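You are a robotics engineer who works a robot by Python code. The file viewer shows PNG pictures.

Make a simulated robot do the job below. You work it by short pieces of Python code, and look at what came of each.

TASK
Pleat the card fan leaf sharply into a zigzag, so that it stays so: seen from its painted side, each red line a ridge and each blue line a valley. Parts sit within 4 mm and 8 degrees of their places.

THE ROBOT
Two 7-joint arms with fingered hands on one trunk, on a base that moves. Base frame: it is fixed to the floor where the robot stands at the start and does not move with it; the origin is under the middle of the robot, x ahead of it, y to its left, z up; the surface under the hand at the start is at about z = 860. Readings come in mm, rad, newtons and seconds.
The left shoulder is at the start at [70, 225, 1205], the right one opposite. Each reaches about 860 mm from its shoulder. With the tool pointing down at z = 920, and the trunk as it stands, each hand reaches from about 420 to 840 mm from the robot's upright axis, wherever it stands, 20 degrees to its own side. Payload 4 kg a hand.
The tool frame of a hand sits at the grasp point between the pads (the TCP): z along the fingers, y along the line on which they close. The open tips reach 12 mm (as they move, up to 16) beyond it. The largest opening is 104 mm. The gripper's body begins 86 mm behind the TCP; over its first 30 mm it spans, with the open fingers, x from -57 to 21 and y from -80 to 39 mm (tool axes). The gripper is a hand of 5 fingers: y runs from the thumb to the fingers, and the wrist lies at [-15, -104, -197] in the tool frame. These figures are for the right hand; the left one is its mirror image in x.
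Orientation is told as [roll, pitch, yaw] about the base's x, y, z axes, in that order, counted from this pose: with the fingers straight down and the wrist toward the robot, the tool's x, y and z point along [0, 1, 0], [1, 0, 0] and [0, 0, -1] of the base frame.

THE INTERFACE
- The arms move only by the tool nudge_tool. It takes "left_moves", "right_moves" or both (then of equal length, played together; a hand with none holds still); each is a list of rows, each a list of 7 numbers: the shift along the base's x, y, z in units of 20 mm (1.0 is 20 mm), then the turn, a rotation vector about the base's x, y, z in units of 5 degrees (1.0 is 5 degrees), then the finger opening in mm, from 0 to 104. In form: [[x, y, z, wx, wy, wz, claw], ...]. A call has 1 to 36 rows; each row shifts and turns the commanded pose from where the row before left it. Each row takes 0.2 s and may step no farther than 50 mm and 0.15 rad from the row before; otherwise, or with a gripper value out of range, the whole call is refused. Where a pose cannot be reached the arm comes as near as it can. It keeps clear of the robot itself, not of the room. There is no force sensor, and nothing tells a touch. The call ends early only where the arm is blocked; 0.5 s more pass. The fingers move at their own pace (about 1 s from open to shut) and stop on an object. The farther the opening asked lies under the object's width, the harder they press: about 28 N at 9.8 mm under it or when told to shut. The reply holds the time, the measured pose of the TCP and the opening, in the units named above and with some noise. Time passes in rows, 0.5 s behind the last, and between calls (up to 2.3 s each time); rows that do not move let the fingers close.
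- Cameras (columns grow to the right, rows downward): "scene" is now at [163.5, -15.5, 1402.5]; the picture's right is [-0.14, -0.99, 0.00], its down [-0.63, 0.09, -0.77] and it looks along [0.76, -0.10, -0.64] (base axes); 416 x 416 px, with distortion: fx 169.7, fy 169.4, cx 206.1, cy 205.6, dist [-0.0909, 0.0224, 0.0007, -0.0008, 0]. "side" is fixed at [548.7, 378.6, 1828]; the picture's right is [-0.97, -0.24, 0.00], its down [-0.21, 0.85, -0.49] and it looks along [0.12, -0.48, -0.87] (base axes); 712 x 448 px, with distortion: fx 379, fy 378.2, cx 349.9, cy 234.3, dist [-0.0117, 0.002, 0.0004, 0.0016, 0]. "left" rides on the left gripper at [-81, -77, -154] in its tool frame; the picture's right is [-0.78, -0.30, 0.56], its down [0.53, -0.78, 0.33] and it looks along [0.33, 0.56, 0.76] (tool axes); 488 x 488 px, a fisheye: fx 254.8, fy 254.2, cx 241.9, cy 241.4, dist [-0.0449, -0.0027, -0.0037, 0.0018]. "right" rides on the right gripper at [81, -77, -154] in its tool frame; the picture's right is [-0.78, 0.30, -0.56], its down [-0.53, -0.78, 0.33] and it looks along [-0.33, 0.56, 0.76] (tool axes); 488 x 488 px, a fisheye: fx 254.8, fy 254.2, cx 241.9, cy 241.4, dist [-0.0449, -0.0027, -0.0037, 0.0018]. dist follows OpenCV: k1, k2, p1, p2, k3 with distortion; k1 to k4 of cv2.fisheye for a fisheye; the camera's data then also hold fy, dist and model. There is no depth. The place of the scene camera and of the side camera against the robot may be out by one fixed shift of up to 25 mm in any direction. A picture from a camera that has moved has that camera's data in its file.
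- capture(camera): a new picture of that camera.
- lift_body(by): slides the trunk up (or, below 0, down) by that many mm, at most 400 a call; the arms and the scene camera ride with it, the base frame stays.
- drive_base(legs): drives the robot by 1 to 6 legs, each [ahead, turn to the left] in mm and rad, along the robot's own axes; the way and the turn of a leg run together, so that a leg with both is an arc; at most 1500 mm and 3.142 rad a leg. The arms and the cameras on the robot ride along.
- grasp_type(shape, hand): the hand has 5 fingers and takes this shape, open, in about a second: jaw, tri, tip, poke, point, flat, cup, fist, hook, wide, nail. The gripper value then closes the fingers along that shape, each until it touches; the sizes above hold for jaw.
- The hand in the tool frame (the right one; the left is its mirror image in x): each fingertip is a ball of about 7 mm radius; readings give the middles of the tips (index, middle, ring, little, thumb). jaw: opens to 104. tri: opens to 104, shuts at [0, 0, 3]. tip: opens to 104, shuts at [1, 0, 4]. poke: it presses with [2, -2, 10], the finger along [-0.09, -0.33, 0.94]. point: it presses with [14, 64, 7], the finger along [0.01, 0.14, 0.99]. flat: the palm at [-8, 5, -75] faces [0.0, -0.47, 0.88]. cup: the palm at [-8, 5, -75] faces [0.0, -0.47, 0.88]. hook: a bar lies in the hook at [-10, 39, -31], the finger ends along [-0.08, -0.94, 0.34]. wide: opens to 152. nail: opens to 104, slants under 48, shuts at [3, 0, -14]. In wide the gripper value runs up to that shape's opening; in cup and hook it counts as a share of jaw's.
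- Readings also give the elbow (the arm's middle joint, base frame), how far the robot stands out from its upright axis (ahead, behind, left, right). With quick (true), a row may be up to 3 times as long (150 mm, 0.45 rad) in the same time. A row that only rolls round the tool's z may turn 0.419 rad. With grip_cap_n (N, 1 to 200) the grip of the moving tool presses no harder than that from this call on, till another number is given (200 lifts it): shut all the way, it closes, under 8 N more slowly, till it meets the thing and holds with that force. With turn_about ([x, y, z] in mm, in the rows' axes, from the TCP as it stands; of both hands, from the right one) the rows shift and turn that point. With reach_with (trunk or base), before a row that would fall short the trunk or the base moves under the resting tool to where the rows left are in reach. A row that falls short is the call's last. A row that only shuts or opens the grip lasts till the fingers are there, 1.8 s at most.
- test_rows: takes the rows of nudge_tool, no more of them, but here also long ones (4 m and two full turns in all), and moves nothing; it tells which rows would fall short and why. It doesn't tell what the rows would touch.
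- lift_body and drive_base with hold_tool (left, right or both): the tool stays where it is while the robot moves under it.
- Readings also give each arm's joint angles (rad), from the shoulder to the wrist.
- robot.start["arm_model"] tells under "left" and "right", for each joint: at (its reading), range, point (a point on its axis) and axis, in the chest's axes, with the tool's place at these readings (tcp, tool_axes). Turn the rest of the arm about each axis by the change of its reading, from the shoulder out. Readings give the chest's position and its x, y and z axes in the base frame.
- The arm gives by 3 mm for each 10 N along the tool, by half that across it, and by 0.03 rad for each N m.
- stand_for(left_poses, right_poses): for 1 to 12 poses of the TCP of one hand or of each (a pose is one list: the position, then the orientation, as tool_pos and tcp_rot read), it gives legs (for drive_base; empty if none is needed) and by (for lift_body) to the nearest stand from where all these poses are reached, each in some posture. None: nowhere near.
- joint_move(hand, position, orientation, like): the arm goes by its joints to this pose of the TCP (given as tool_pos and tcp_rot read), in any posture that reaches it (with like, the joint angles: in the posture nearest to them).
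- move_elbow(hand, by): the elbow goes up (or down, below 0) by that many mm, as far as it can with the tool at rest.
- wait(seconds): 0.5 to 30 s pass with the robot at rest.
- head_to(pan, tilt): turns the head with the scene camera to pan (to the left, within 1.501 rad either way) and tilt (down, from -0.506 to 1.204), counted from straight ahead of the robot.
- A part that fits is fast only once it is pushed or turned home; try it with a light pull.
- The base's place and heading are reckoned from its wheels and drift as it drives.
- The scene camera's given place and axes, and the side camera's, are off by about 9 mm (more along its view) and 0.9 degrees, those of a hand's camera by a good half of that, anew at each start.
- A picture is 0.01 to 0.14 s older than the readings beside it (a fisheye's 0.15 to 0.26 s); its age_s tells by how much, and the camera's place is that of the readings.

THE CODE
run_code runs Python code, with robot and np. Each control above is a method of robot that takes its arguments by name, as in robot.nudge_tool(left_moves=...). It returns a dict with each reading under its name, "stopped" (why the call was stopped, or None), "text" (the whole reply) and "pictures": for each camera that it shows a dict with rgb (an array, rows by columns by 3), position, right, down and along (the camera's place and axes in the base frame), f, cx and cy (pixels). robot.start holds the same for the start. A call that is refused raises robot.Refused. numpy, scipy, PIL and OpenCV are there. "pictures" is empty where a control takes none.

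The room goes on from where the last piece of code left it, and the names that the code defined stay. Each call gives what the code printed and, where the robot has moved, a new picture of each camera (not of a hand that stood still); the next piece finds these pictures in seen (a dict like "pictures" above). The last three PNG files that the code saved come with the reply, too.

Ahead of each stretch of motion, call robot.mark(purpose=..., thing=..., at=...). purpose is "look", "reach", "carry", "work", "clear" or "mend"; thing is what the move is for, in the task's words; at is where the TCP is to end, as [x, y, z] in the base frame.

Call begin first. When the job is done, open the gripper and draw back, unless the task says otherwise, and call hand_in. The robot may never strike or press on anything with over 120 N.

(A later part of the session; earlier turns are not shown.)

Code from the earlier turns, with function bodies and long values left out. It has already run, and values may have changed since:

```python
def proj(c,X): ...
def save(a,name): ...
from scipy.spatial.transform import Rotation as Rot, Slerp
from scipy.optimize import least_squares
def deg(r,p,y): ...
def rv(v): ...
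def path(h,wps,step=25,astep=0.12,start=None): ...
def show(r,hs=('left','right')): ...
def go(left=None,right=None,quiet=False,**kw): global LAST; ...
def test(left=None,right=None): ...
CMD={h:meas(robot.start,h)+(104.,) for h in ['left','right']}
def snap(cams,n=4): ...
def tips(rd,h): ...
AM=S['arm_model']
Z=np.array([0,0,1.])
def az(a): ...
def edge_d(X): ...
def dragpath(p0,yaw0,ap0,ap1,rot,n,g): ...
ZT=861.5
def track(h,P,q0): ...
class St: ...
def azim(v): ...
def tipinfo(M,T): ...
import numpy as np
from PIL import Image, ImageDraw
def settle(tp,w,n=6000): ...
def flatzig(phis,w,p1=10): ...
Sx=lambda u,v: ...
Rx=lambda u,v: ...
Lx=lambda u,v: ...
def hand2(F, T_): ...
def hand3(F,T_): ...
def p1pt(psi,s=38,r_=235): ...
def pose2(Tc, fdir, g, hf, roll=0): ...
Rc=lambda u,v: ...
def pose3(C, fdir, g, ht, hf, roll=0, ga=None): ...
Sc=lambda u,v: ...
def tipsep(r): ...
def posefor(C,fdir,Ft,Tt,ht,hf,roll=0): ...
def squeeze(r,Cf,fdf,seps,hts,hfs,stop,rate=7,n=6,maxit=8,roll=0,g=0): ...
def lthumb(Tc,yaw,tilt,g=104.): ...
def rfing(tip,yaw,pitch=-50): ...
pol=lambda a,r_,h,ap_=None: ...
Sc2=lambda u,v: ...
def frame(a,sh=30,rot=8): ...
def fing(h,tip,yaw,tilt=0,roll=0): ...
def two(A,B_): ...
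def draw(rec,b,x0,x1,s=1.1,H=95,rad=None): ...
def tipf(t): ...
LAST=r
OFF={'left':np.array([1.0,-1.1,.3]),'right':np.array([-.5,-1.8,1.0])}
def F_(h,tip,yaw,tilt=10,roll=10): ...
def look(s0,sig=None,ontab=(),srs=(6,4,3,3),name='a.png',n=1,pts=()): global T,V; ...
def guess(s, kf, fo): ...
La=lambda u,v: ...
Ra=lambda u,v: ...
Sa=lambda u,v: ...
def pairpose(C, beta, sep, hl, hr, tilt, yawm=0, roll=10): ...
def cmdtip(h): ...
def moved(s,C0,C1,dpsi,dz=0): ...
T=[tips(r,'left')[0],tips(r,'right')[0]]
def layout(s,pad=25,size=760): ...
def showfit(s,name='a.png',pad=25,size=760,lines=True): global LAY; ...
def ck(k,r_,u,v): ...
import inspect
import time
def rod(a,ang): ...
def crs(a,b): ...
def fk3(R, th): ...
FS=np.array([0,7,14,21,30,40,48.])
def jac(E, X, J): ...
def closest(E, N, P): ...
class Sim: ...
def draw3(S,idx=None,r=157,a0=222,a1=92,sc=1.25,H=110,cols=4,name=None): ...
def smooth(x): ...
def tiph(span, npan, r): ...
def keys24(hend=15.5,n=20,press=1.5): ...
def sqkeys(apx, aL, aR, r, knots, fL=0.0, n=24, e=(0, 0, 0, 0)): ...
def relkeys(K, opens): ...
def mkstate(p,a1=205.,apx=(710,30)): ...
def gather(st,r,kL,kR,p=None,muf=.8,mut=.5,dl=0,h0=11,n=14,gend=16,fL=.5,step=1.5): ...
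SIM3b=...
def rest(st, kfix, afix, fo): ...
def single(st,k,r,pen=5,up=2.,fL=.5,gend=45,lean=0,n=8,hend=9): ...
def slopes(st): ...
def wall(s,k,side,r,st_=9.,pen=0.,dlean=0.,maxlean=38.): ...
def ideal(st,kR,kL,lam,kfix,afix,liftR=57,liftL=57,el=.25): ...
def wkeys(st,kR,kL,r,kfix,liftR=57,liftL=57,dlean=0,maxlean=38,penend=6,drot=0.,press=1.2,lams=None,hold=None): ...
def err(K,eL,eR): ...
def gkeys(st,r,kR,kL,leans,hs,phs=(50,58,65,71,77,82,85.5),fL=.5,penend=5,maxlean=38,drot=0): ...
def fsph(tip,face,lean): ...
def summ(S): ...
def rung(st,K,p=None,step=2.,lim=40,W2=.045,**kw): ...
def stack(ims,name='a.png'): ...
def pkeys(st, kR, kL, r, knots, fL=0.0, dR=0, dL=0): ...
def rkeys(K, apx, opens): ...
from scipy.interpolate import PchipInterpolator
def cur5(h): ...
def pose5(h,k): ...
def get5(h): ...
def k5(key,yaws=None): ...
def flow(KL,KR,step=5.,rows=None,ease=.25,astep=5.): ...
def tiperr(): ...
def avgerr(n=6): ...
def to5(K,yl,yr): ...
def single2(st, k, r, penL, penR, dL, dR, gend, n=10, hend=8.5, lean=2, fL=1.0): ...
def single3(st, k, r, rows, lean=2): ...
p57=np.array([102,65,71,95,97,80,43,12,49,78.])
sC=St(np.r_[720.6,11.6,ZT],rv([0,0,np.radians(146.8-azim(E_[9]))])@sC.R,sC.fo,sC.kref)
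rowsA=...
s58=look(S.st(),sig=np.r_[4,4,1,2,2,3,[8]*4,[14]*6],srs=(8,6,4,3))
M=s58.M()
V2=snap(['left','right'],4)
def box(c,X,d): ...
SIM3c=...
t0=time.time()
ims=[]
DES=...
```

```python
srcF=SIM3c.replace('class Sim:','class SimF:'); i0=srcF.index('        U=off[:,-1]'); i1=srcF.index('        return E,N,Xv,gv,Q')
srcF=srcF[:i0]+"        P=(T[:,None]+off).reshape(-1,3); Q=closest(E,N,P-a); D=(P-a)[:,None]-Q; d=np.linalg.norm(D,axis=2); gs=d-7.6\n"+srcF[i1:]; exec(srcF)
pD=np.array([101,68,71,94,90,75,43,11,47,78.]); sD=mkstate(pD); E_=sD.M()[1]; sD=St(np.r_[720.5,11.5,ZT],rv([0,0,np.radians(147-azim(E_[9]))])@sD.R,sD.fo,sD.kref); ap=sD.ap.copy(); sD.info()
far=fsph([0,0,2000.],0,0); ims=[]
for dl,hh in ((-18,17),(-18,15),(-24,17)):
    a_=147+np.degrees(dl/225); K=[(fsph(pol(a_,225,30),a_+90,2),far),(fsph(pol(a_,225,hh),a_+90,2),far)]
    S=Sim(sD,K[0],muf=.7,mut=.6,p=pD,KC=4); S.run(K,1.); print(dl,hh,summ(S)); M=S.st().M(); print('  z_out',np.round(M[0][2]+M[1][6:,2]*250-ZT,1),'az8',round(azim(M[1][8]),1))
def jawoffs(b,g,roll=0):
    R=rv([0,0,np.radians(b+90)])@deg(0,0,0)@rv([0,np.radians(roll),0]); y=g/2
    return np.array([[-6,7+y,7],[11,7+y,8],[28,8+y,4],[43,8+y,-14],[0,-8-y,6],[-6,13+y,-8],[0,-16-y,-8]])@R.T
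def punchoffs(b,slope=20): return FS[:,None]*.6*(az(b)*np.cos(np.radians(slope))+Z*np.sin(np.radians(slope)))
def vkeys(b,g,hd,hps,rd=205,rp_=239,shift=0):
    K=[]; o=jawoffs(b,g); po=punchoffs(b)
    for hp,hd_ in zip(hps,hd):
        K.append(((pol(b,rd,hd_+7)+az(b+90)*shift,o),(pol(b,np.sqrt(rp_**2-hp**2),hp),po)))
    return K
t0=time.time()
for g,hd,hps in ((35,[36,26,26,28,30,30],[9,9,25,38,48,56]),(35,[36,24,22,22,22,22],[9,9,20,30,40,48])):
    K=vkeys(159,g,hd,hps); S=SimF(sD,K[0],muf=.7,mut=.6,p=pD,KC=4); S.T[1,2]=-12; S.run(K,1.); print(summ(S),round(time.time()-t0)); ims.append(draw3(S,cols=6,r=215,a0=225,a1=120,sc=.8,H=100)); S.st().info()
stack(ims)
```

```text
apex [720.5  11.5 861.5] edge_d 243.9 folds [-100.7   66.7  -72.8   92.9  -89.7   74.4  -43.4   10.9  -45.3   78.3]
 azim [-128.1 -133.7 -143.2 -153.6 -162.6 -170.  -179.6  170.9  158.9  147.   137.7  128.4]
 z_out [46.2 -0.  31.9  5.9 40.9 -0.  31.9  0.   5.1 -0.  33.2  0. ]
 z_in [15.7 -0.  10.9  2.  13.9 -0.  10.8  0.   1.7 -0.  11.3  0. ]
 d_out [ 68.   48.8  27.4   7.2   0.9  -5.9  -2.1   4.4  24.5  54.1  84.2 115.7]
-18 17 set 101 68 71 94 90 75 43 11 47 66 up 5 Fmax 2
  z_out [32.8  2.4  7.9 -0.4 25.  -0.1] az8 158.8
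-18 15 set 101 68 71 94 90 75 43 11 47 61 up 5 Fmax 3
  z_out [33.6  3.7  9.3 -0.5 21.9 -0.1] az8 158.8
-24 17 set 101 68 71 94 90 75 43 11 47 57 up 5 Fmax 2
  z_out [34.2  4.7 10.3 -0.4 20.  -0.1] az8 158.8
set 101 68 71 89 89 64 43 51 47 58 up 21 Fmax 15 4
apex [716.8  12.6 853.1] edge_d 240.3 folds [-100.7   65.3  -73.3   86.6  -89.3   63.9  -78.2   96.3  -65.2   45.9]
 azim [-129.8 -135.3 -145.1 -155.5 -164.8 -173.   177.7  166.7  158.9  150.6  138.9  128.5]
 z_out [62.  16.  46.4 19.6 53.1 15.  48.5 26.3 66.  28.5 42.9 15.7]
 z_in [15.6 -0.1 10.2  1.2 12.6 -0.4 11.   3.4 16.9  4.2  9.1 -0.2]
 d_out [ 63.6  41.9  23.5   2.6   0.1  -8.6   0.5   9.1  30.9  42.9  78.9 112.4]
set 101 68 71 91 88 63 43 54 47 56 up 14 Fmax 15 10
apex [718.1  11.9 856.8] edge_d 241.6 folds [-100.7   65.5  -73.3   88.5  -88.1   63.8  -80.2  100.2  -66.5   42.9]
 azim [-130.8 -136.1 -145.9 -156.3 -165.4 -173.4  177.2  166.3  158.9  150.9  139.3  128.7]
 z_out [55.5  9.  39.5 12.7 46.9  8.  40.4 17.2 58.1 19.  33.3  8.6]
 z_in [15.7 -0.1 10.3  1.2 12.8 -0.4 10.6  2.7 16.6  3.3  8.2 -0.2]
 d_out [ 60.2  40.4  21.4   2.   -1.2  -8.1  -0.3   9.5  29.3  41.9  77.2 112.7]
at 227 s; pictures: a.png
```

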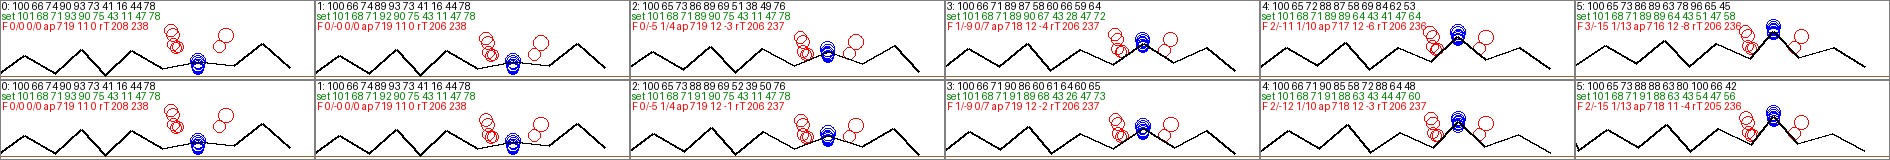

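```python
def pose5(h,k): return F_(h,k[:3],k[3],k[4],k[5] if len(k)>5 else 10)
def get6(h):
    p,R,_=CMD[h]; f=lambda x:Rot.from_matrix(F_(h,np.zeros(3),*x)[1]@R.T).as_rotvec()
    return np.r_[cmdtip(h),least_squares(f,[azim(R[:,1]),5,30]).x]
def flow(KL,KR,step=5.,rows=None,ease=.25,astep=5.):
    pad=lambda K:[np.r_[k,10][:6] for k in K]
    A=np.c_[np.vstack([get6('left')]+pad(KL)),np.vstack([get6('right')]+pad(KR))]; d=np.diff(A,axis=0); nr=lambda i:np.linalg.norm(d[:,i:i+3],axis=1)
    seg=np.max([nr(0)/step,nr(6)/step,nr(3)/astep,nr(9)/astep,np.full(len(d),1e-3)],axis=0) if rows is None else np.array(rows,float)
    t=np.r_[0,np.cumsum(seg)]; n=int(np.ceil(t[-1]*(1+ease*.5))); v=np.ones(n)
    if ease and n>3: v[0]=v[-1]=.55
    X=PchipInterpolator(t,A)(np.cumsum(v)/v.sum()*t[-1])
    return [pose5('left',x[:6]) for x in X],[pose5('right',x[6:]) for x in X]
print(get6('left'),get6('right'))
KR=[np.r_[pol(171,246,22),83,8,20],np.r_[pol(174,264,22),81,4,48],np.r_[pol(178,268,11),79,0,73],np.r_[pol(178.5,250,9.5),78,0,75],np.r_[pol(176.5,240,9),76,0,75],np.r_[pol(169,239,9),73,0,75],np.r_[pol(159.3,239,9.5),70,0,75]]
KL=[np.r_[pol(148.6,238,12),-111,10],np.r_[pol(147.4,236,11),-111,10]]+[np.r_[pol(147.4,236,5.5),-111,10]]*5
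PL,PR=flow(KL,KR,rows=[2.2,4.6,4.4,2,2,3,4]); print(len(PL)); print(test(PL,PR)[:400])
Q=track('right',PR,LAST['right_joint angles']); print(np.round(Q[::3],2)); print(np.round(np.array(AM['right']['range']).T,2))
for p,R,g in PR[::3]:
    th=p+R@np.array([18,31,-26.]); cam=p+R@np.array([81,-77,-154.]); wr=p+R@np.array([-15,-104,-197.])
    print('thumb r %.0f az %.1f h %.0f d %.0f | cam d %.0f h %.0f'%(np.linalg.norm((th-ap)[:2]),azim(th-ap)%360,th[2]-ZT,edge_d(th),edge_d(cam),cam[2]-ZT),np.round(wr))
```

```text
[ 512.95626199  131.94981539  865.8        -111.            9.97483702   10.        ] [483.61834118  49.54329166 868.7         84.           9.99707884  10.        ]
25
every row is in reach
left fingertips at the last pose, as now bent (base frame): [[521.0, 138.0, 869.0], [555.0, 189.0, 939.0], [569.0, 184.0, 947.0], [579.0, 180.0, 954.0], [525.0, 168.0, 899.0]]
right fingertips at the last pose, as now bent (base frame): [[497.0, 95.0, 870.0], [426.0, 48.0, 908.0], [424.0, 45.0, 925.0], [423.0, 46.0, 937.0], [460.0, 76.0, 874.0]]
[[ 1.48  0.53 -1.45  1.87  1.4  -1.16 -0.19]
 [ 1.47  0.58 -1.47  2.09  1.09 -1.13 -0.03]
 [ 1.4   0.62 -1.54  2.33  0.61 -1.22  0.13]
 [ 1.26  0.64 -1.68  2.46  0.04 -1.33  0.17]
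 [ 1.15  0.64 -1.81  2.46 -0.37 -1.39  0.17]
 [ 1.15  0.62 -1.8   2.39 -0.37 -1.38  0.18]
 [ 1.14  0.49 -1.77  2.33 -0.35 -1.49  0.16]
 [ 1.12  0.36 -1.74  2.24 -0.33 -1.58  0.14]
 [ 1.11  0.27 -1.72  2.16 -0.31 -1.61  0.14]]
[[-1.15 -0.4  -2.57  0.03 -2.86 -2.01 -3.  ]
 [ 2.97  2.57  2.57  2.51  2.86  2.01  3.  ]]
thumb r 251 az 176.7 h 40 d -2 | cam d -109 h 168 [ 455.  -77. 1095.]
thumb r 266 az 177.2 h 46 d -18 | cam d -152 h 146 [ 395.  -82. 1091.]
thumb r 285 az 178.9 h 39 d -38 | cam d -196 h 97 [ 324.  -90. 1058.]
thumb r 296 az 181.1 h 26 d -50 | cam d -218 h 35 [ 270. -101. 1002.]
thumb r 299 az 182.9 h 12 d -54 | cam d -222 h -12 [ 244. -106.  954.]
thumb r 276 az 182.7 h 10 d -31 | cam d -200 h -18 [262. -98. 948.]
thumb r 270 az 177.5 h 10 d -22 | cam d -194 h -18 [263. -63. 947.]
thumb r 269 az 171.0 h 10 d -14 | cam d -187 h -18 [264. -25. 948.]
thumb r 267 az 165.7 h 10 d -4 | cam d -178 h -17 [268.   4. 948.]
at 227 s; pictures: scene, side
```

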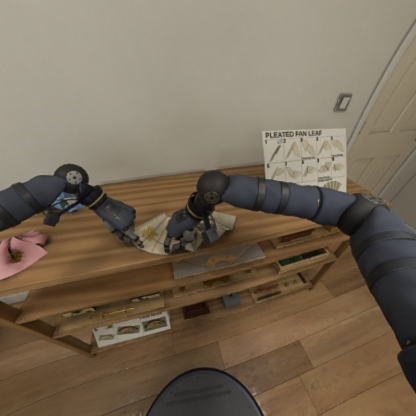

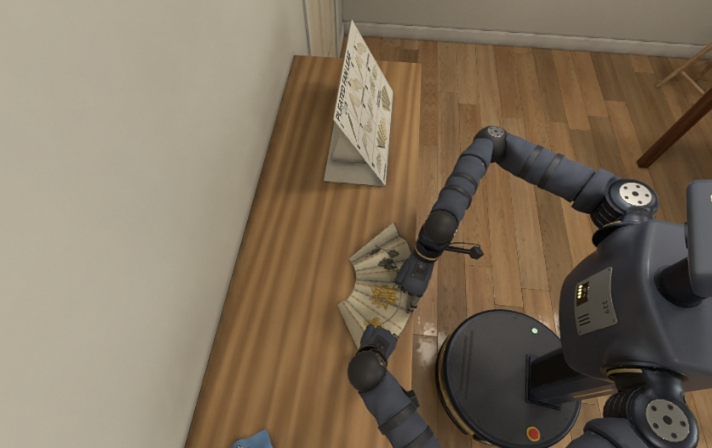

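```python
KR=[np.r_[pol(171,246,20),83,8,20],np.r_[pol(174,261,21),81,4,48],np.r_[pol(178.3,262,10.5),78,0,74]]
KL=[np.r_[pol(148.8,238,12),-111,10],np.r_[pol(147.3,234,11.5),-111,10],np.r_[pol(147.3,234,5.5),-111,10]]
PL,PR=flow(KL,KR,rows=[2.2,4.6,4.6]); print(len(PL),test(PL,PR)[:25])
robot.mark(purpose='mend',thing='card fan leaf, bring the right finger to the rim to lift the fourth ridge from below',at=[float(x) for x in PR[-1][0]])
go(PL,PR); tiperr(); s59=look(sD,sig=np.r_[4,4,1,2,2,3,[8]*10],srs=(6,4,3))
```

```text
13 every row is in reach
lef
left pos [559.2 189.9 881.3] rpy [  10.     9.9 -110.9] grip 0.3 err [ 0.  -1.8 -0.5] [-0.1  0.1  0.1] q [ 1.49  0.79 -1.46  1.5   1.92 -1.34 -1.35]
right pos [448.8 -42.9 886.4] rpy [-74.    0.2  77.8] grip 96.1 err [-0.7 -2.1  3. ] [-0.2  0.1 -0.2] q [ 1.18  0.63 -1.85  2.45 -0.37 -1.42  0.2 ]
tip err {'left': [0.9, -0.1, 1.1], 'right': [-0.6, -0.2, 0.9]} dist 136.1
apex [720.6  12.5 861.4] edge_d 244.1 folds [-99.8  74.  -72.3  91.8 -92.7  77.  -40.2   5.9 -42.8  76.3]
 azim [-127.5 -134.2 -143.  -153.3 -162.5 -169.8 -179.1  171.5  159.5  147.5  138.1  128.7]
 z_out [42.8 -0.6 35.1  7.7 41.1 -0.4 32.7  0.3  1.6 -2.5 29.9 -2.9]
 z_in [14.5 -0.3 11.9  2.5 13.9 -0.2 11.   0.   0.5 -0.9 10.1 -1.1]
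 d_out [ 69.5  47.5  28.4   8.    1.2  -5.7  -2.    3.9  23.6  52.8  83.  115. ]
 sd folds [2.6 2.  2.6 2.2 2.4 2.4 3.2 2.6 3.  1.7] rms 0.71 [22, 64, 8]
r 233 az 147.4 h 6.6 ['P9 n=8.9 s0=48.1 s1=0.3', 'P10 n=6.8 s0=5.8 s1=42.7']
r 263 az 178.6 h 11.4 ['P7 n=-11.6 s0=22.7 s1=32.2']
at 230 s; pictures: scene, right, left, side, a.png
```

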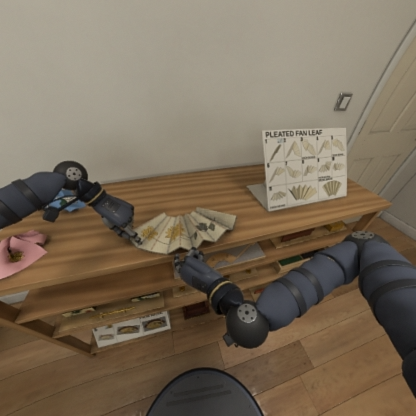

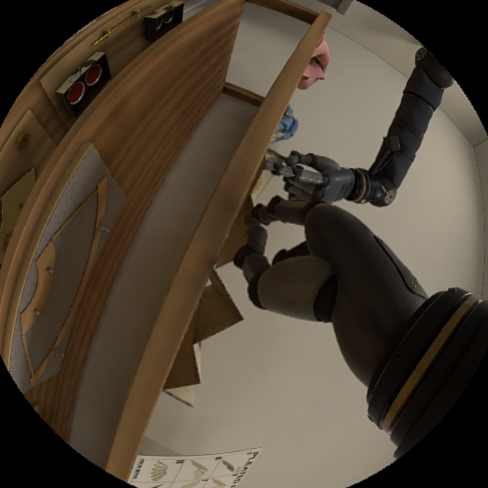

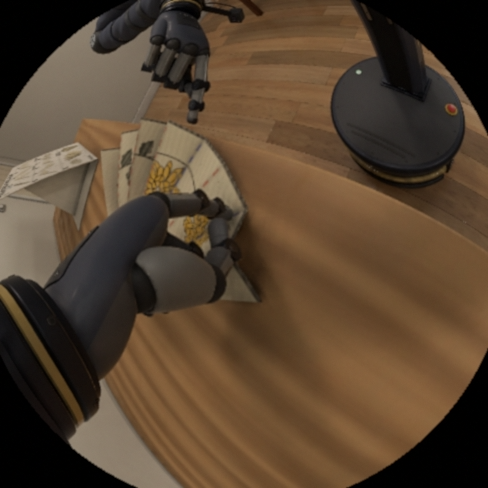

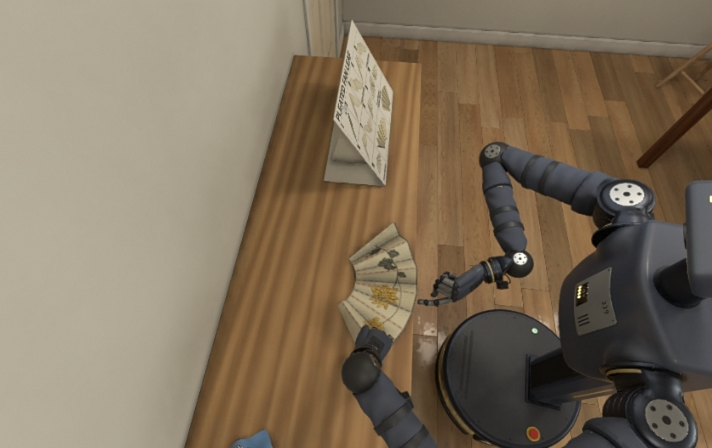

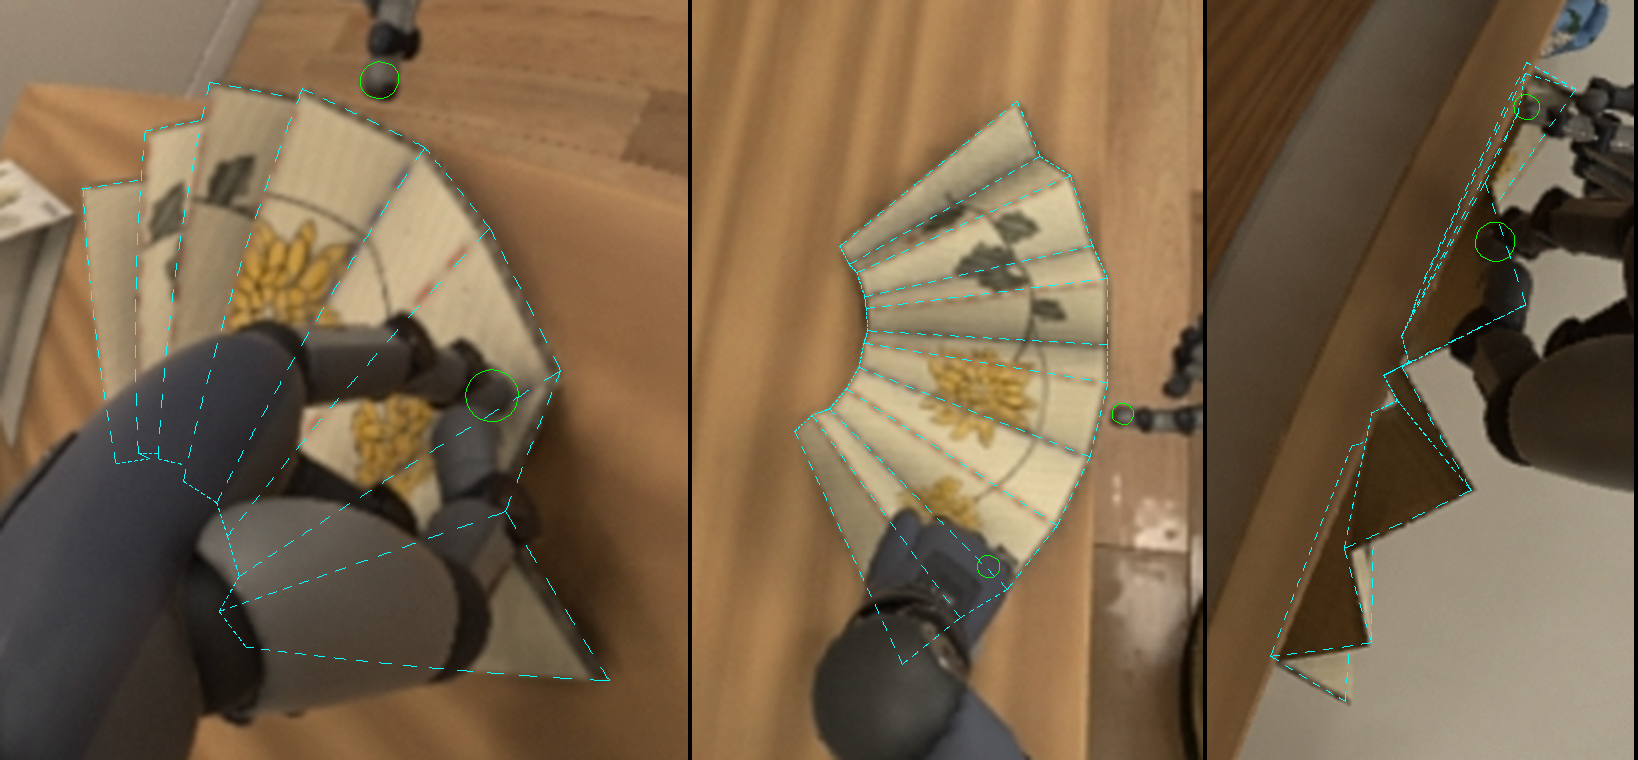

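```python
ap=np.r_[720.6,12.2,ZT]
KR=[np.r_[pol(179.4,249,9),77,0,75],np.r_[pol(177.5,239,9),76,0,75],np.r_[pol(169,237,10),73,0,76],np.r_[pol(159.8,237,11),70,0,77]]
KL=[np.r_[pol(147.3,234,5),-111,10]]*2+[np.r_[pol(147.4,234,5),-111,10],np.r_[pol(147.6,234,6),-111,10]]
PL,PR=flow(KL,KR,rows=[2,2,4.5,4]); print(len(PL),test(PL,PR)[:25])
robot.mark(purpose='reach',thing='card fan leaf, right finger under the fourth red line',at=[float(x) for x in PR[-1][0]])
go(PL,PR); tiperr()
po=punchoffs(159,15); K=[((pol(147.4,234,6),np.tile(Z,(7,1))*FS[:,None]*.3),(pol(159.8,237,11),po))]
S=SimF(sD,K[0],muf=.7,mut=.6,p=pD,KC=4); S.T[1,2]=-12; S.run(K,1.); s60=look(S.st(),sig=np.r_[5,5,2,2,2,3,[8]*10],srs=(8,6,4,3))
```

```text
15 every row is in reach
lef
left pos [558.  190.7 882.3] rpy [  10.     9.5 -110.8] grip 96.2 err [-0.6 -0.6  0. ] [-0.5  0.1  0.2] q [ 1.49  0.79 -1.45  1.5   1.93 -1.34 -1.35]
right pos [479.2  33.1 884.9] rpy [-76.7   0.   70.1] grip 96.1 err [-0.6 -3.1  0.8] [0.1 0.3 0.1] q [ 1.15  0.27 -1.76  2.17 -0.32 -1.63  0.16]
tip err {'left': [2.0, 1.7, 1.3], 'right': [-1.0, -0.9, -1.1]} dist 53.9
apex [721.4  13.5 862.9] edge_d 245.0 folds [-104.8   73.   -81.8   76.1  -70.1   94.5  -35.4    7.7  -62.9   76.4]
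 azim [-129.7 -136.5 -144.4 -155.3 -162.1 -173.4  178.2  170.2  158.6  147.6  138.3  128.8]
 z_out [36.2 -6.9 32.5 10.5 53.7 34.8 72.3 33.4 19.5 -1.7 31.  -1.5]
 z_in [13.2 -1.4 12.   4.5 19.2 12.8 25.5 12.3  7.6  0.3 11.5  0.4]
 d_out [ 63.   42.6  26.    6.2   4.5  -2.7   8.5   8.4  26.9  53.4  83.3 115.4]
 sd folds [3.  2.7 3.4 2.8 3.5 2.3 3.2 3.2 3.2 1.8] rms 0.98 [23, 54, 2]
r 233 az 147.4 h 7.3 ['P9 n=8.5 s0=45.9 s1=2.6', 'P10 n=6.2 s0=6.4 s1=42.2']
r 238 az 160.4 h 9.9 ['P8 n=-10.5 s0=44.6 s1=4.9', 'P9 n=-11.0 s0=-3.5 s1=52.8']
at 234 s; pictures: scene, right, left, side, a.png
```

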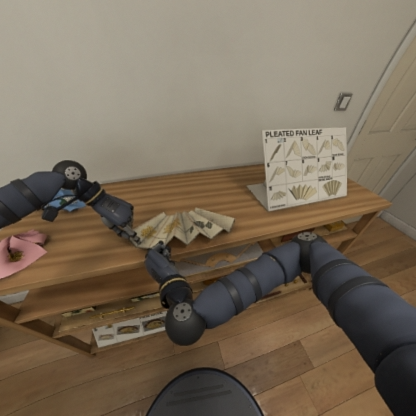

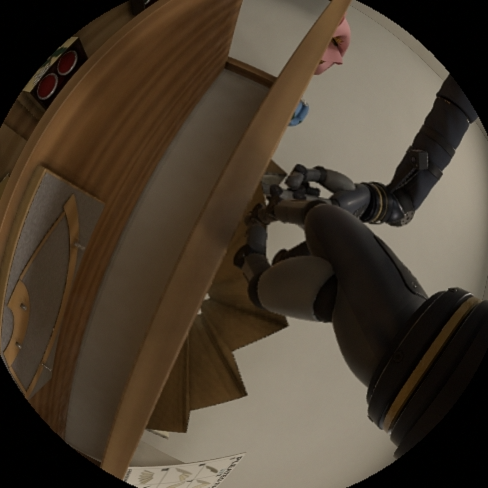

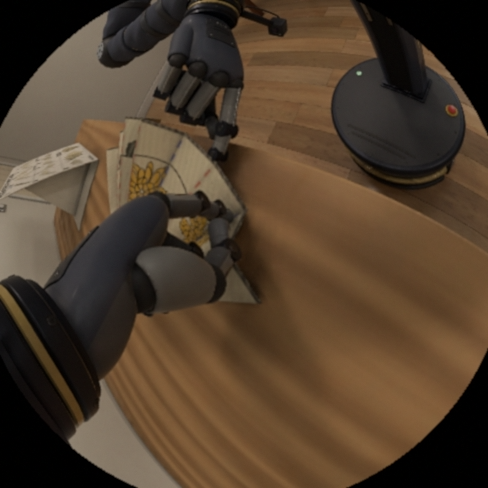

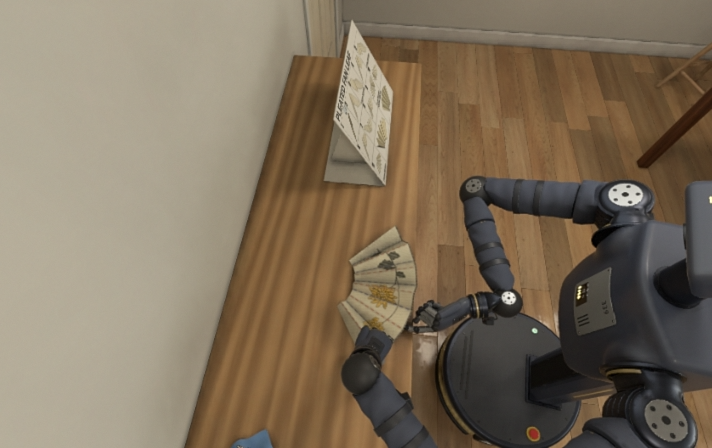

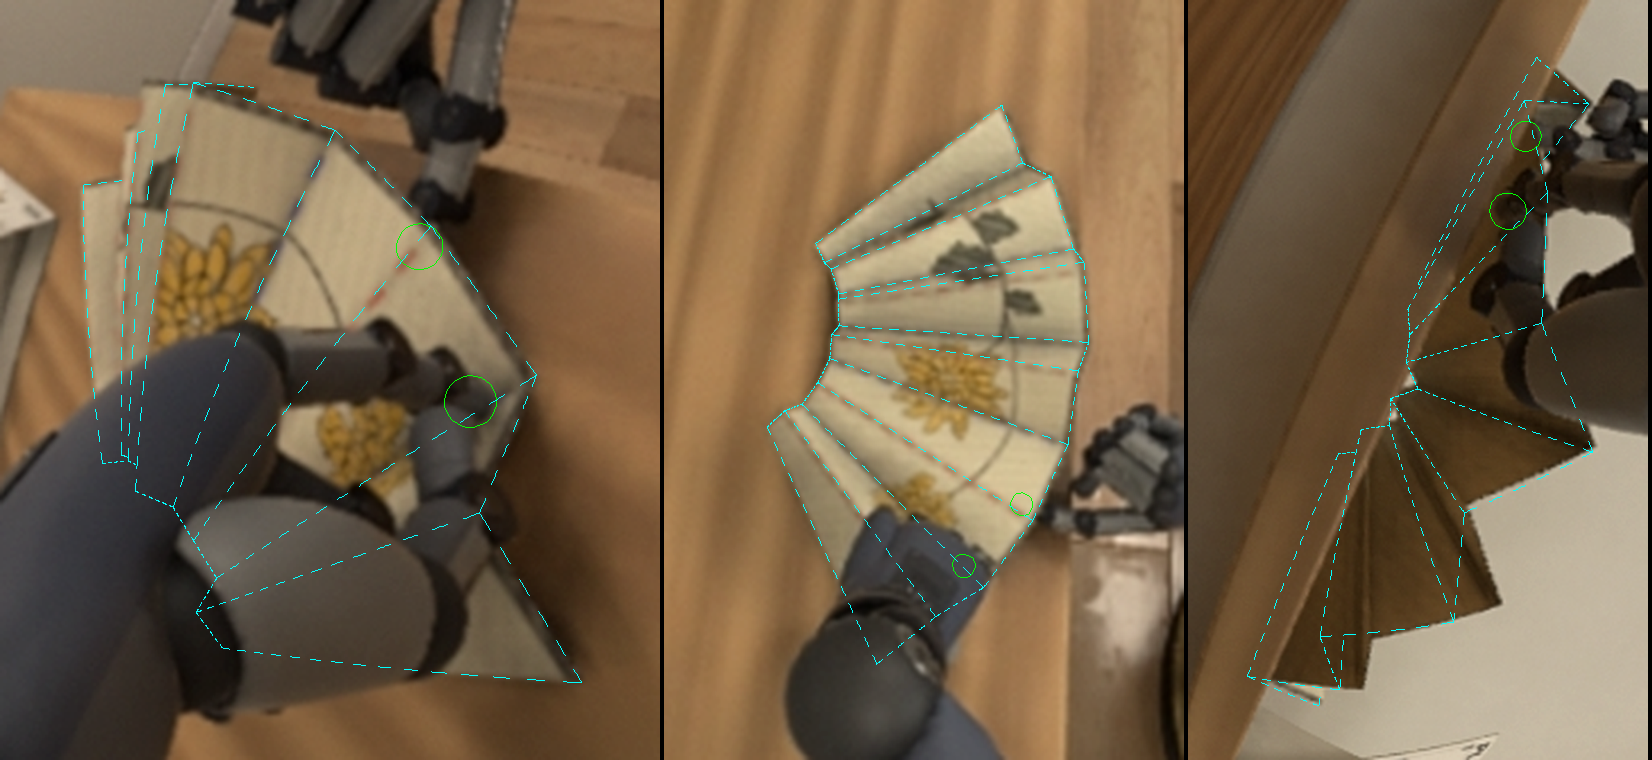

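```python
RL=rv([0,0,np.radians(-111)])@deg(0,0,0)
p1=CMD['left'][0]+Z*14; p2=pol(149,208,64)
PL=path('left',[(p1,None,0,2),(p2,RL,0,4)]); print(test(left=PL)[:25])
robot.mark(purpose='reach',thing='card fan leaf, left hand astride the fourth ridge',at=[float(x) for x in p2])
go(left=PL,quiet=True)
LAST=robot.grasp_type(shape='jaw',hand='left'); CMD['left']=(CMD['left'][0],CMD['left'][1],104.); show(LAST); print(np.round(LAST['left_fingertips'],1).tolist())
far=(np.array([0,0,2000.]),np.zeros((7,3))); K=[(far,(pol(160.2,238,10.5),po))]
S=SimF(sD,K[0],muf=.7,mut=.6,p=pD,KC=4); S.T[1,2]=-12; S.run(K,1.); s61=look(S.st(),sig=np.r_[6,6,2,2,2,4,[8]*10],srs=(8,6,4,3))
```

```text
every row is in reach
lef
left pos [542.7 118.4 925. ] rpy [  -0.1    0.3 -110.8] grip 94.3 err [ 0.4 -0.9 -0.5] [0.3 0.  0.2] q [ 1.52  0.62 -1.4   1.35  2.1  -1.46 -1.2 ]
right pos [479.5  33.4 884.7] rpy [-76.7   0.   70.1] grip 96.1 err [-0.3 -2.8  0.6] [0.1 0.3 0.1] q [ 1.14  0.27 -1.77  2.17 -0.33 -1.63  0.16]
[[-5.6, 59.4, 2.6], [10.9, 49.7, 4.4], [26.7, 53.6, 0.5], [43.6, 47.3, -14.3], [-1.8, -53.5, 4.6]]
apex [722.3  12.7 862.1] edge_d 245.8 folds [-100.9   73.   -67.1   92.6  -99.9   88.5  -33.7   12.   -58.9   74.6]
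 azim [-129.7 -137.8 -145.1 -156.3 -165.  -172.9  179.2  170.   158.1  146.8  137.4  127.8]
 z_out [36.6 -2.1 39.5 20.5 56.9 17.5 56.8 23.3 16.1 -2.3 29.9 -1.6]
 z_in [12.9 -0.3 13.8  7.4 19.7  6.4 19.7  8.3  5.9 -0.4 10.6 -0.2]
 d_out [ 64.   40.1  26.4   6.3   4.2  -3.6   4.8   8.5  28.7  56.5  87.  120.1]
 sd folds [3.  2.7 3.1 2.6 2.8 3.4 4.1 5.2 3.7 1.9] rms 0.75 [18, 47, 3]
r 221 az 165.8 h 60.6 []
r 239 az 160.2 h 9.7 ['P8 n=-6.9 s0=41.7 s1=8.1']
at 238 s; pictures: scene, left, side, a.png
```

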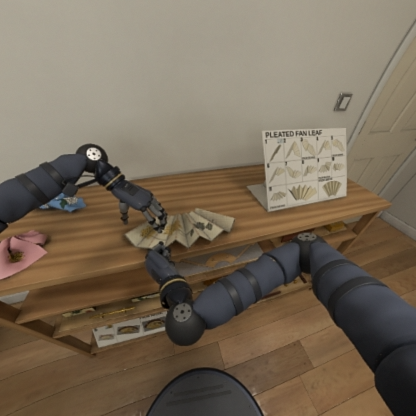

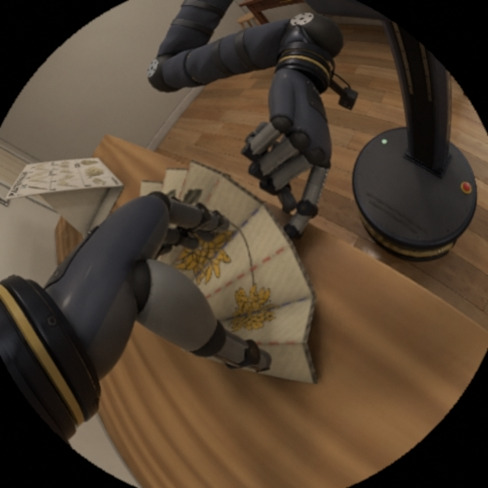

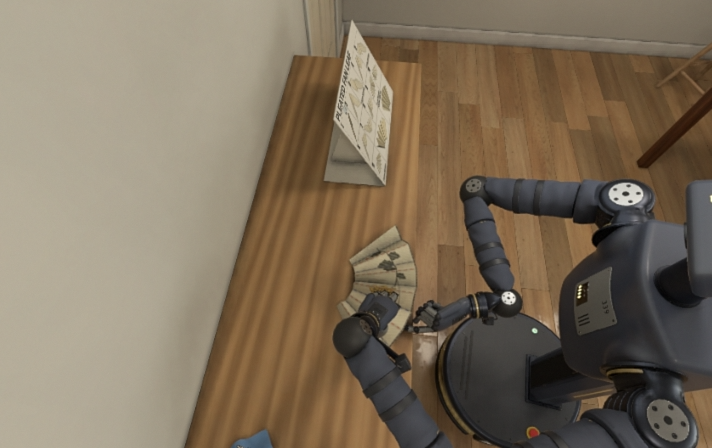

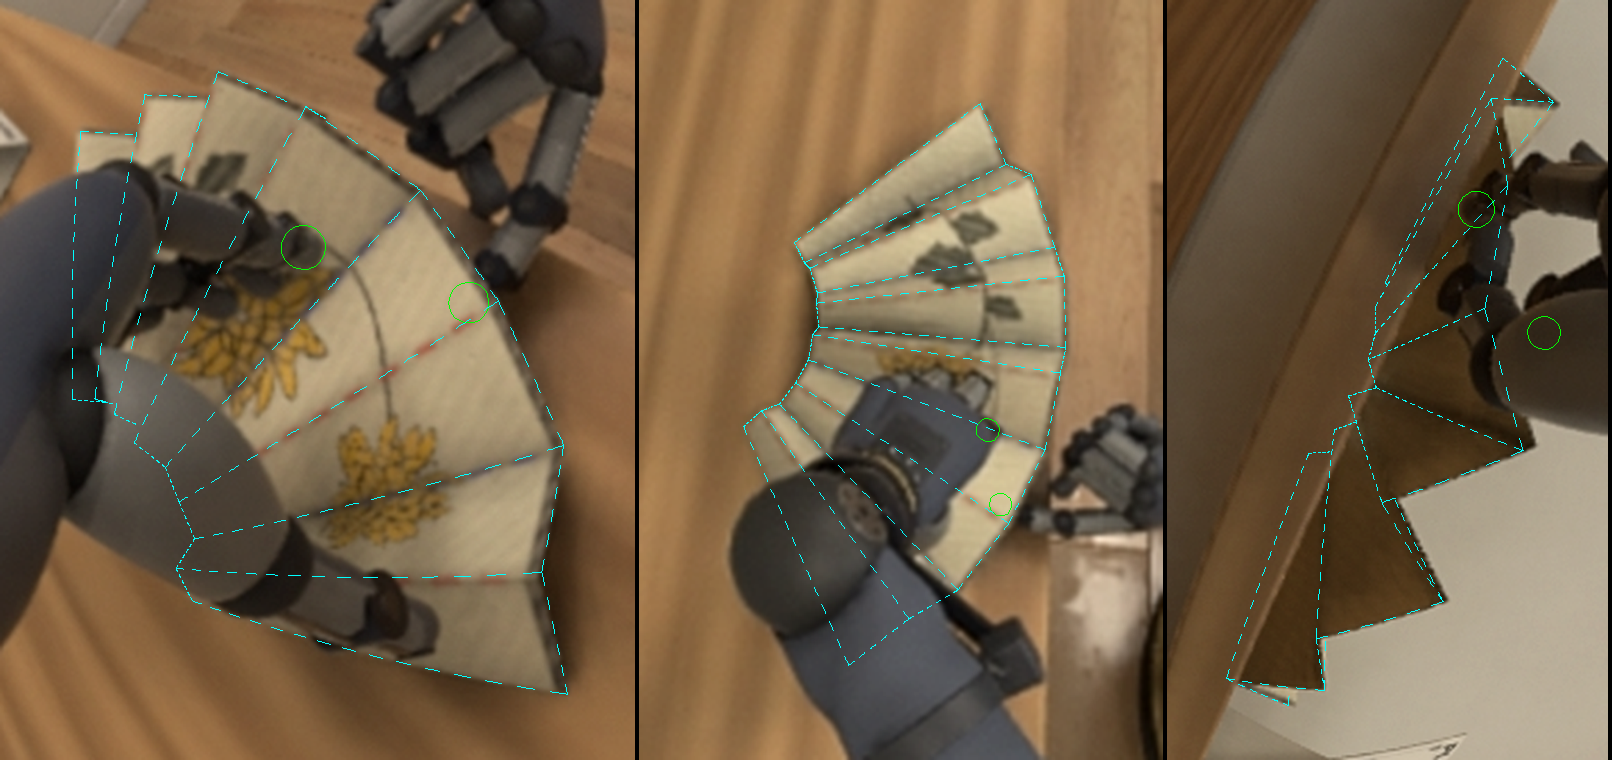

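```python
ap=np.r_[722.,12.6,ZT]; b8=158.3; RL=rv([0,0,np.radians(b8-270)])@deg(0,0,0)
def die(h,g,r=203,b=b8): return (pol(b,r,h+7)-OFF['left'],RL,g)
def pun(h,roll,b=b8,r=238): return pose5('right',np.r_[pol(b,np.sqrt(r*r-h*h),h),69,0,roll])
PL=path('left',[die(48,60,205,154)+(2,),die(36,33)+(2,),die(26,33)+(2,)]); PR=path('right',[pun(11,77,159.6,238)+(6,)])
robot.mark(purpose='reach',thing='card fan leaf, left hand astride the fourth ridge',at=[float(x) for x in PL[-1][0]])
PL2=path('left',[die(24,33)+(2,),die(22,33)+(3,),die(22,33)+(6,),die(22,33)+(2,)],start=PL[-1]); PR2=path('right',[pun(12,78,158.2)+(2,),pun(22,82,158.1)+(3,),pun(44,88,158.1)+(6,),pun(48,88,158.1)+(2,)],start=PR[-1])
print(test(PL+PL2,PR+PR2)[:25])
go(PL,PR,quiet=True); print(np.round(LAST['left_fingertips'],1).tolist())
robot.mark(purpose='work',thing='card fan leaf, raise the fourth ridge from below',at=[float(x) for x in PR2[-1][0]])
go(PL2,PR2); print(np.round(LAST['left_fingertips'],1).tolist(),np.round(LAST['right_fingertips'][0],1), np.round(tips(LAST,'right')[0]-cmdtip('right'),1))
sE=St(np.r_[ap[:2],ZT],rv([0,0,np.radians(-.6)])@sD.R,sD.fo,sD.kref)
K=vkeys(b8,33,[36,24,22,22,22,22],[9,9,20,30,40,48],rd=203); S=SimF(sE,K[0],muf=.7,mut=.6,p=pD,KC=4); S.T[1,2]=-12; S.run(K,1.); S.st().info()
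s62=look(S.st(),sig=np.r_[6,6,4,3,3,4,[8]*5,[14]*5],srs=(8,6,4,3))
```

```text
every row is in reach
lef
[[-6.7, 19.7, 3.4], [11.2, 23.8, 2.6], [27.9, 24.2, 0.1], [43.1, 27.0, -12.1], [-0.6, -17.1, 2.2]]
left pos [534.1  88.6 893.4] rpy [  -0.1   -0.1 -111.3] grip 30.2 err [-0.2 -0.2  1.7] [-0.   0.1  0.4] q [ 1.47  0.57 -1.43  1.38  2.07 -1.38 -1.18]
right pos [483.3  40.8 922.2] rpy [-87.8   0.5  69.2] grip 0.0 err [-0.5 -2.2  0.8] [-0.4  0.3  0.2] q [ 1.19  0.22 -1.81  2.14 -0.44 -1.7   0.07]
[[-6.4, 23.1, 3.6], [11.1, 22.0, 4.2], [27.8, 17.5, -0.7], [43.4, 19.2, -11.1], [0.2, -23.9, 3.1]] [14.7 63.3  0.1] [-0.4  0.5 -2.6]
apex [718.6  12.9 852.3] edge_d 242.2 folds [-100.7   65.6  -72.7   89.2  -86.3   66.3  -85.2   95.   -67.9   40.8]
 azim [-130.9 -136.6 -146.3 -156.9 -166.1 -173.9  176.   165.9  158.1  149.7  138.2  127.1]
 z_out [63.1 17.7 48.9 22.9 56.3 16.7 46.  17.4 57.  19.7 37.3 17.3]
 z_in [15.4 -0.1 10.5  1.7 13.  -0.4  9.5 -0.2 13.3  0.6  6.6 -0.2]
 d_out [ 62.9  40.5  23.8   3.3   2.3  -6.4   3.3  11.2  32.4  46.3  82.2 119.9]
apex [722.7  13.8 855.9] edge_d 246.4 folds [-100.4   71.3  -67.8   87.1  -90.5   67.1  -82.4  104.2  -85.7   66.1]
 azim [-130.5 -137.4 -146.1 -156.8 -166.5 -174.1  176.4  166.   158.2  151.2  140.7  131.2]
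 z_out [52.4  9.8 45.8 20.9 52.2 11.9 43.9 17.6 57.4 15.1 40.7  8.6]
 z_in [14.1 -0.3 11.9  3.4 14.1  0.4 11.3  2.3 15.8  1.5 10.2 -0.7]
 d_out [ 65.2  41.9  27.    7.    4.5  -2.9   6.   15.   35.6  45.7  78.5 108.3]
 sd folds [2.7 2.2 2.7 2.  1.6 2.5 3.1 1.6 2.8 1.4] rms 0.78 [26, 46, 10]
r 213 az 164.7 h 28.3 ['P7 n=14.6 s0=40.9 s1=3.4', 'P8 n=5.3 s0=14.0 s1=30.5']
r 239 az 158.4 h 45.4 ['P8 n=-5.7 s0=42.2 s1=7.7', 'P9 n=-6.1 s0=7.4 s1=42.5']
at 243 s; pictures: scene, right, left, side, a.png
```

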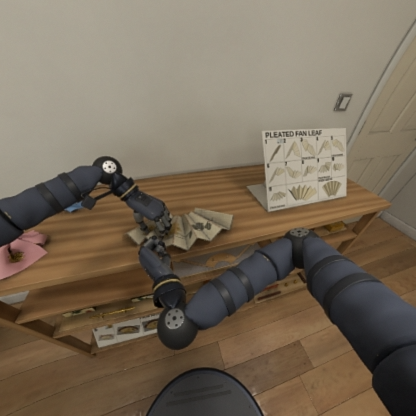

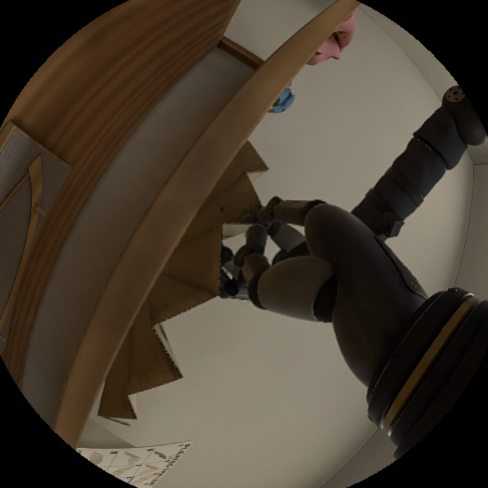

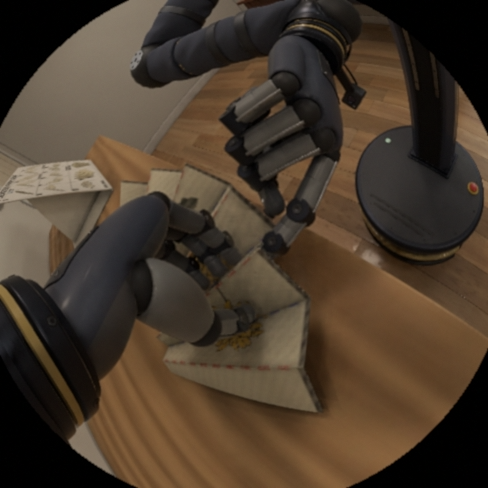

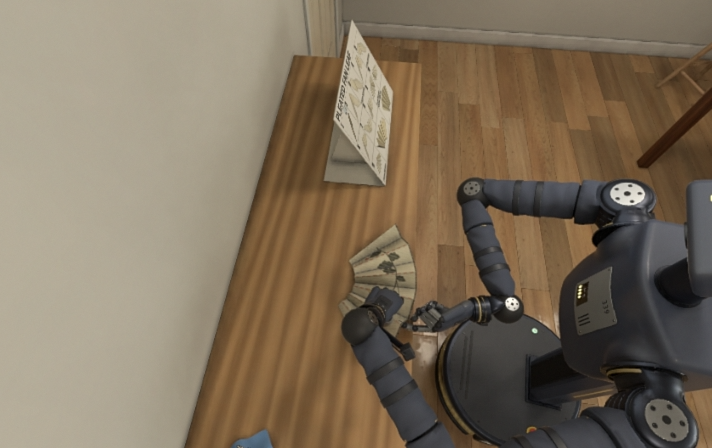

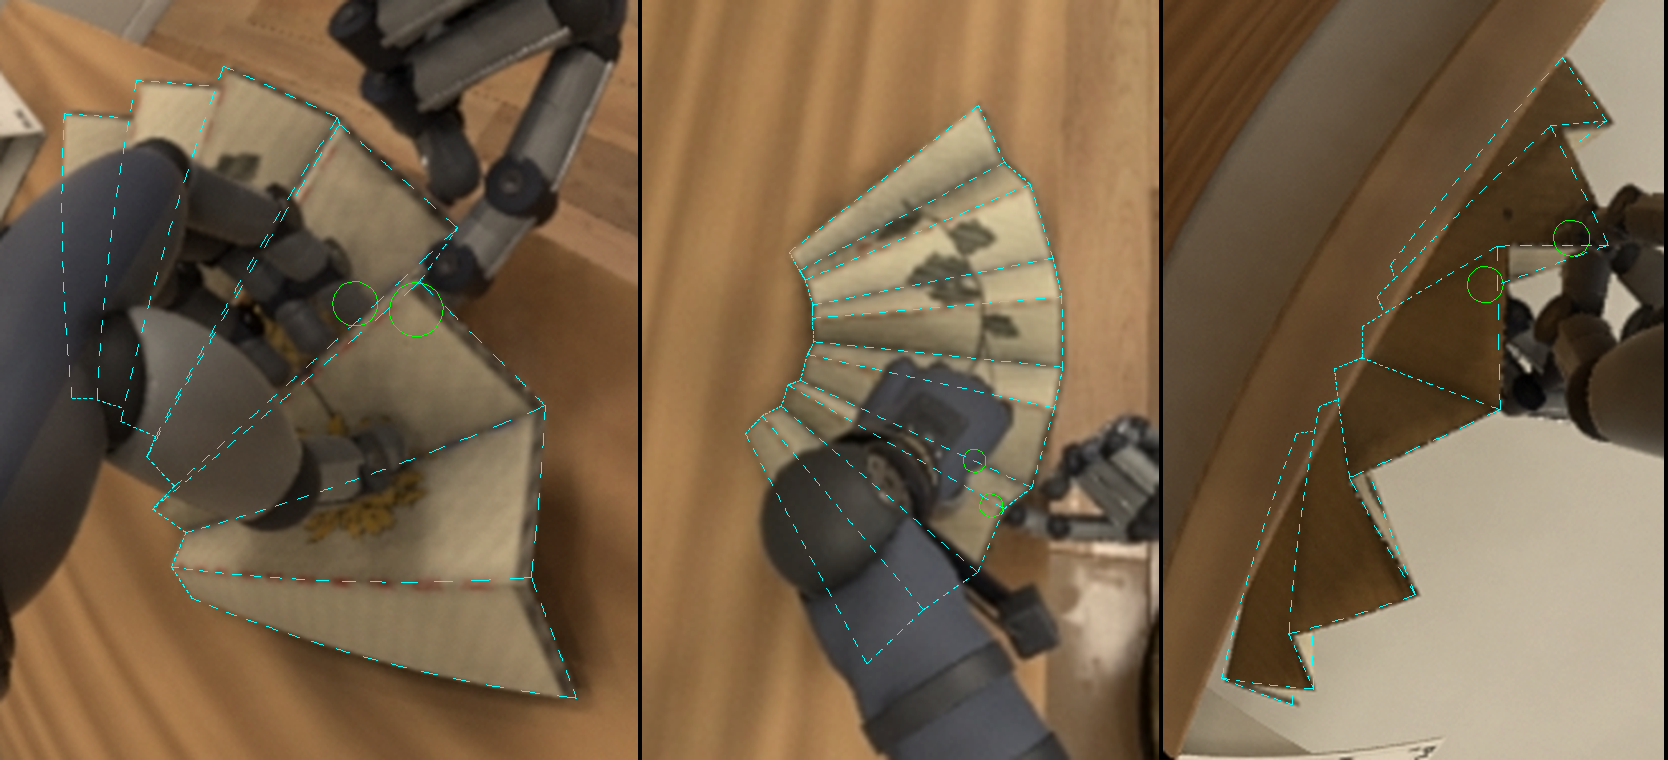

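```python
PL=path('left',[die(20.5,33)+(3,)]); PR=path('right',[pun(54,88,158.1)+(3,)])
robot.mark(purpose='work',thing='card fan leaf, fold the fourth ridge further and hold it',at=[float(x) for x in PR[-1][0]])
go(PL+[PL[-1]]*8,PR); print(np.round(LAST['left_fingertips'],1).tolist(), np.round(tips(LAST,'right')[0]-cmdtip('right'),1))
g=s62.add(np.r_[0,0,0,0,0,0,0,0,0,0,0,-4,-3,12,-3,-5]); s63=look(g,sig=np.r_[4,4,4,3,3,4,[6]*5,[10]*5],srs=(8,6,4,3))
```

```text
left pos [533.6  88.4 893.9] rpy [  -0.1   -0.1 -111.3] grip 31.2 err [-0.7 -0.4  3.7] [-0.   0.1  0.4] q [ 1.47  0.58 -1.43  1.39  2.07 -1.38 -1.18]
right pos [485.1  41.3 928.9] rpy [-87.9   0.7  69. ] grip 0.0 err [ 0.1 -1.2  1.5] [-0.6  0.3  0. ] q [ 1.2   0.22 -1.79  2.15 -0.43 -1.7   0.06]
[[-6.4, 23.1, 3.6], [11.1, 22.0, 4.2], [27.8, 17.5, -0.7], [43.4, 19.2, -11.1], [-0.3, -25.3, 3.1]] [ 0.3  1.3 -2.1]
apex [722.4  16.8 850.5] edge_d 246.5 folds [-100.1   71.3  -64.6   92.6  -87.6   54.7  -89.2  110.9  -87.2   62.8]
 azim [-128.8 -136.5 -144.9 -155.9 -166.  -172.4  176.8  166.2  159.6  152.5  142.   131.9]
 z_out [62.6 22.7 60.2 37.6 67.2 23.5 46.8 21.2 64.4 22.8 49.2 20.5]
 z_in [14.1  0.5 13.3  5.6 15.6  0.8  8.7 -0.  14.7  0.5  9.5 -0.3]
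 d_out [ 73.3  45.7  34.   11.3  10.5  -1.2   7.6  15.7  35.9  43.7  76.6 106.7]
 sd folds [2.7 2.3 2.7 1.9 1.6 2.4 3.  1.4 2.6 1.5] rms 0.72 [23, 46, 8]
r 214 az 165.5 h 28.8 ['P7 n=11.9 s0=40.1 s1=4.4', 'P8 n=4.5 s0=11.9 s1=32.7']
r 239 az 158.8 h 51.9 ['P8 n=-8.2 s0=43.6 s1=6.2', 'P9 n=-2.9 s0=9.8 s1=40.1']
at 246 s; pictures: scene, right, side, a.png
```

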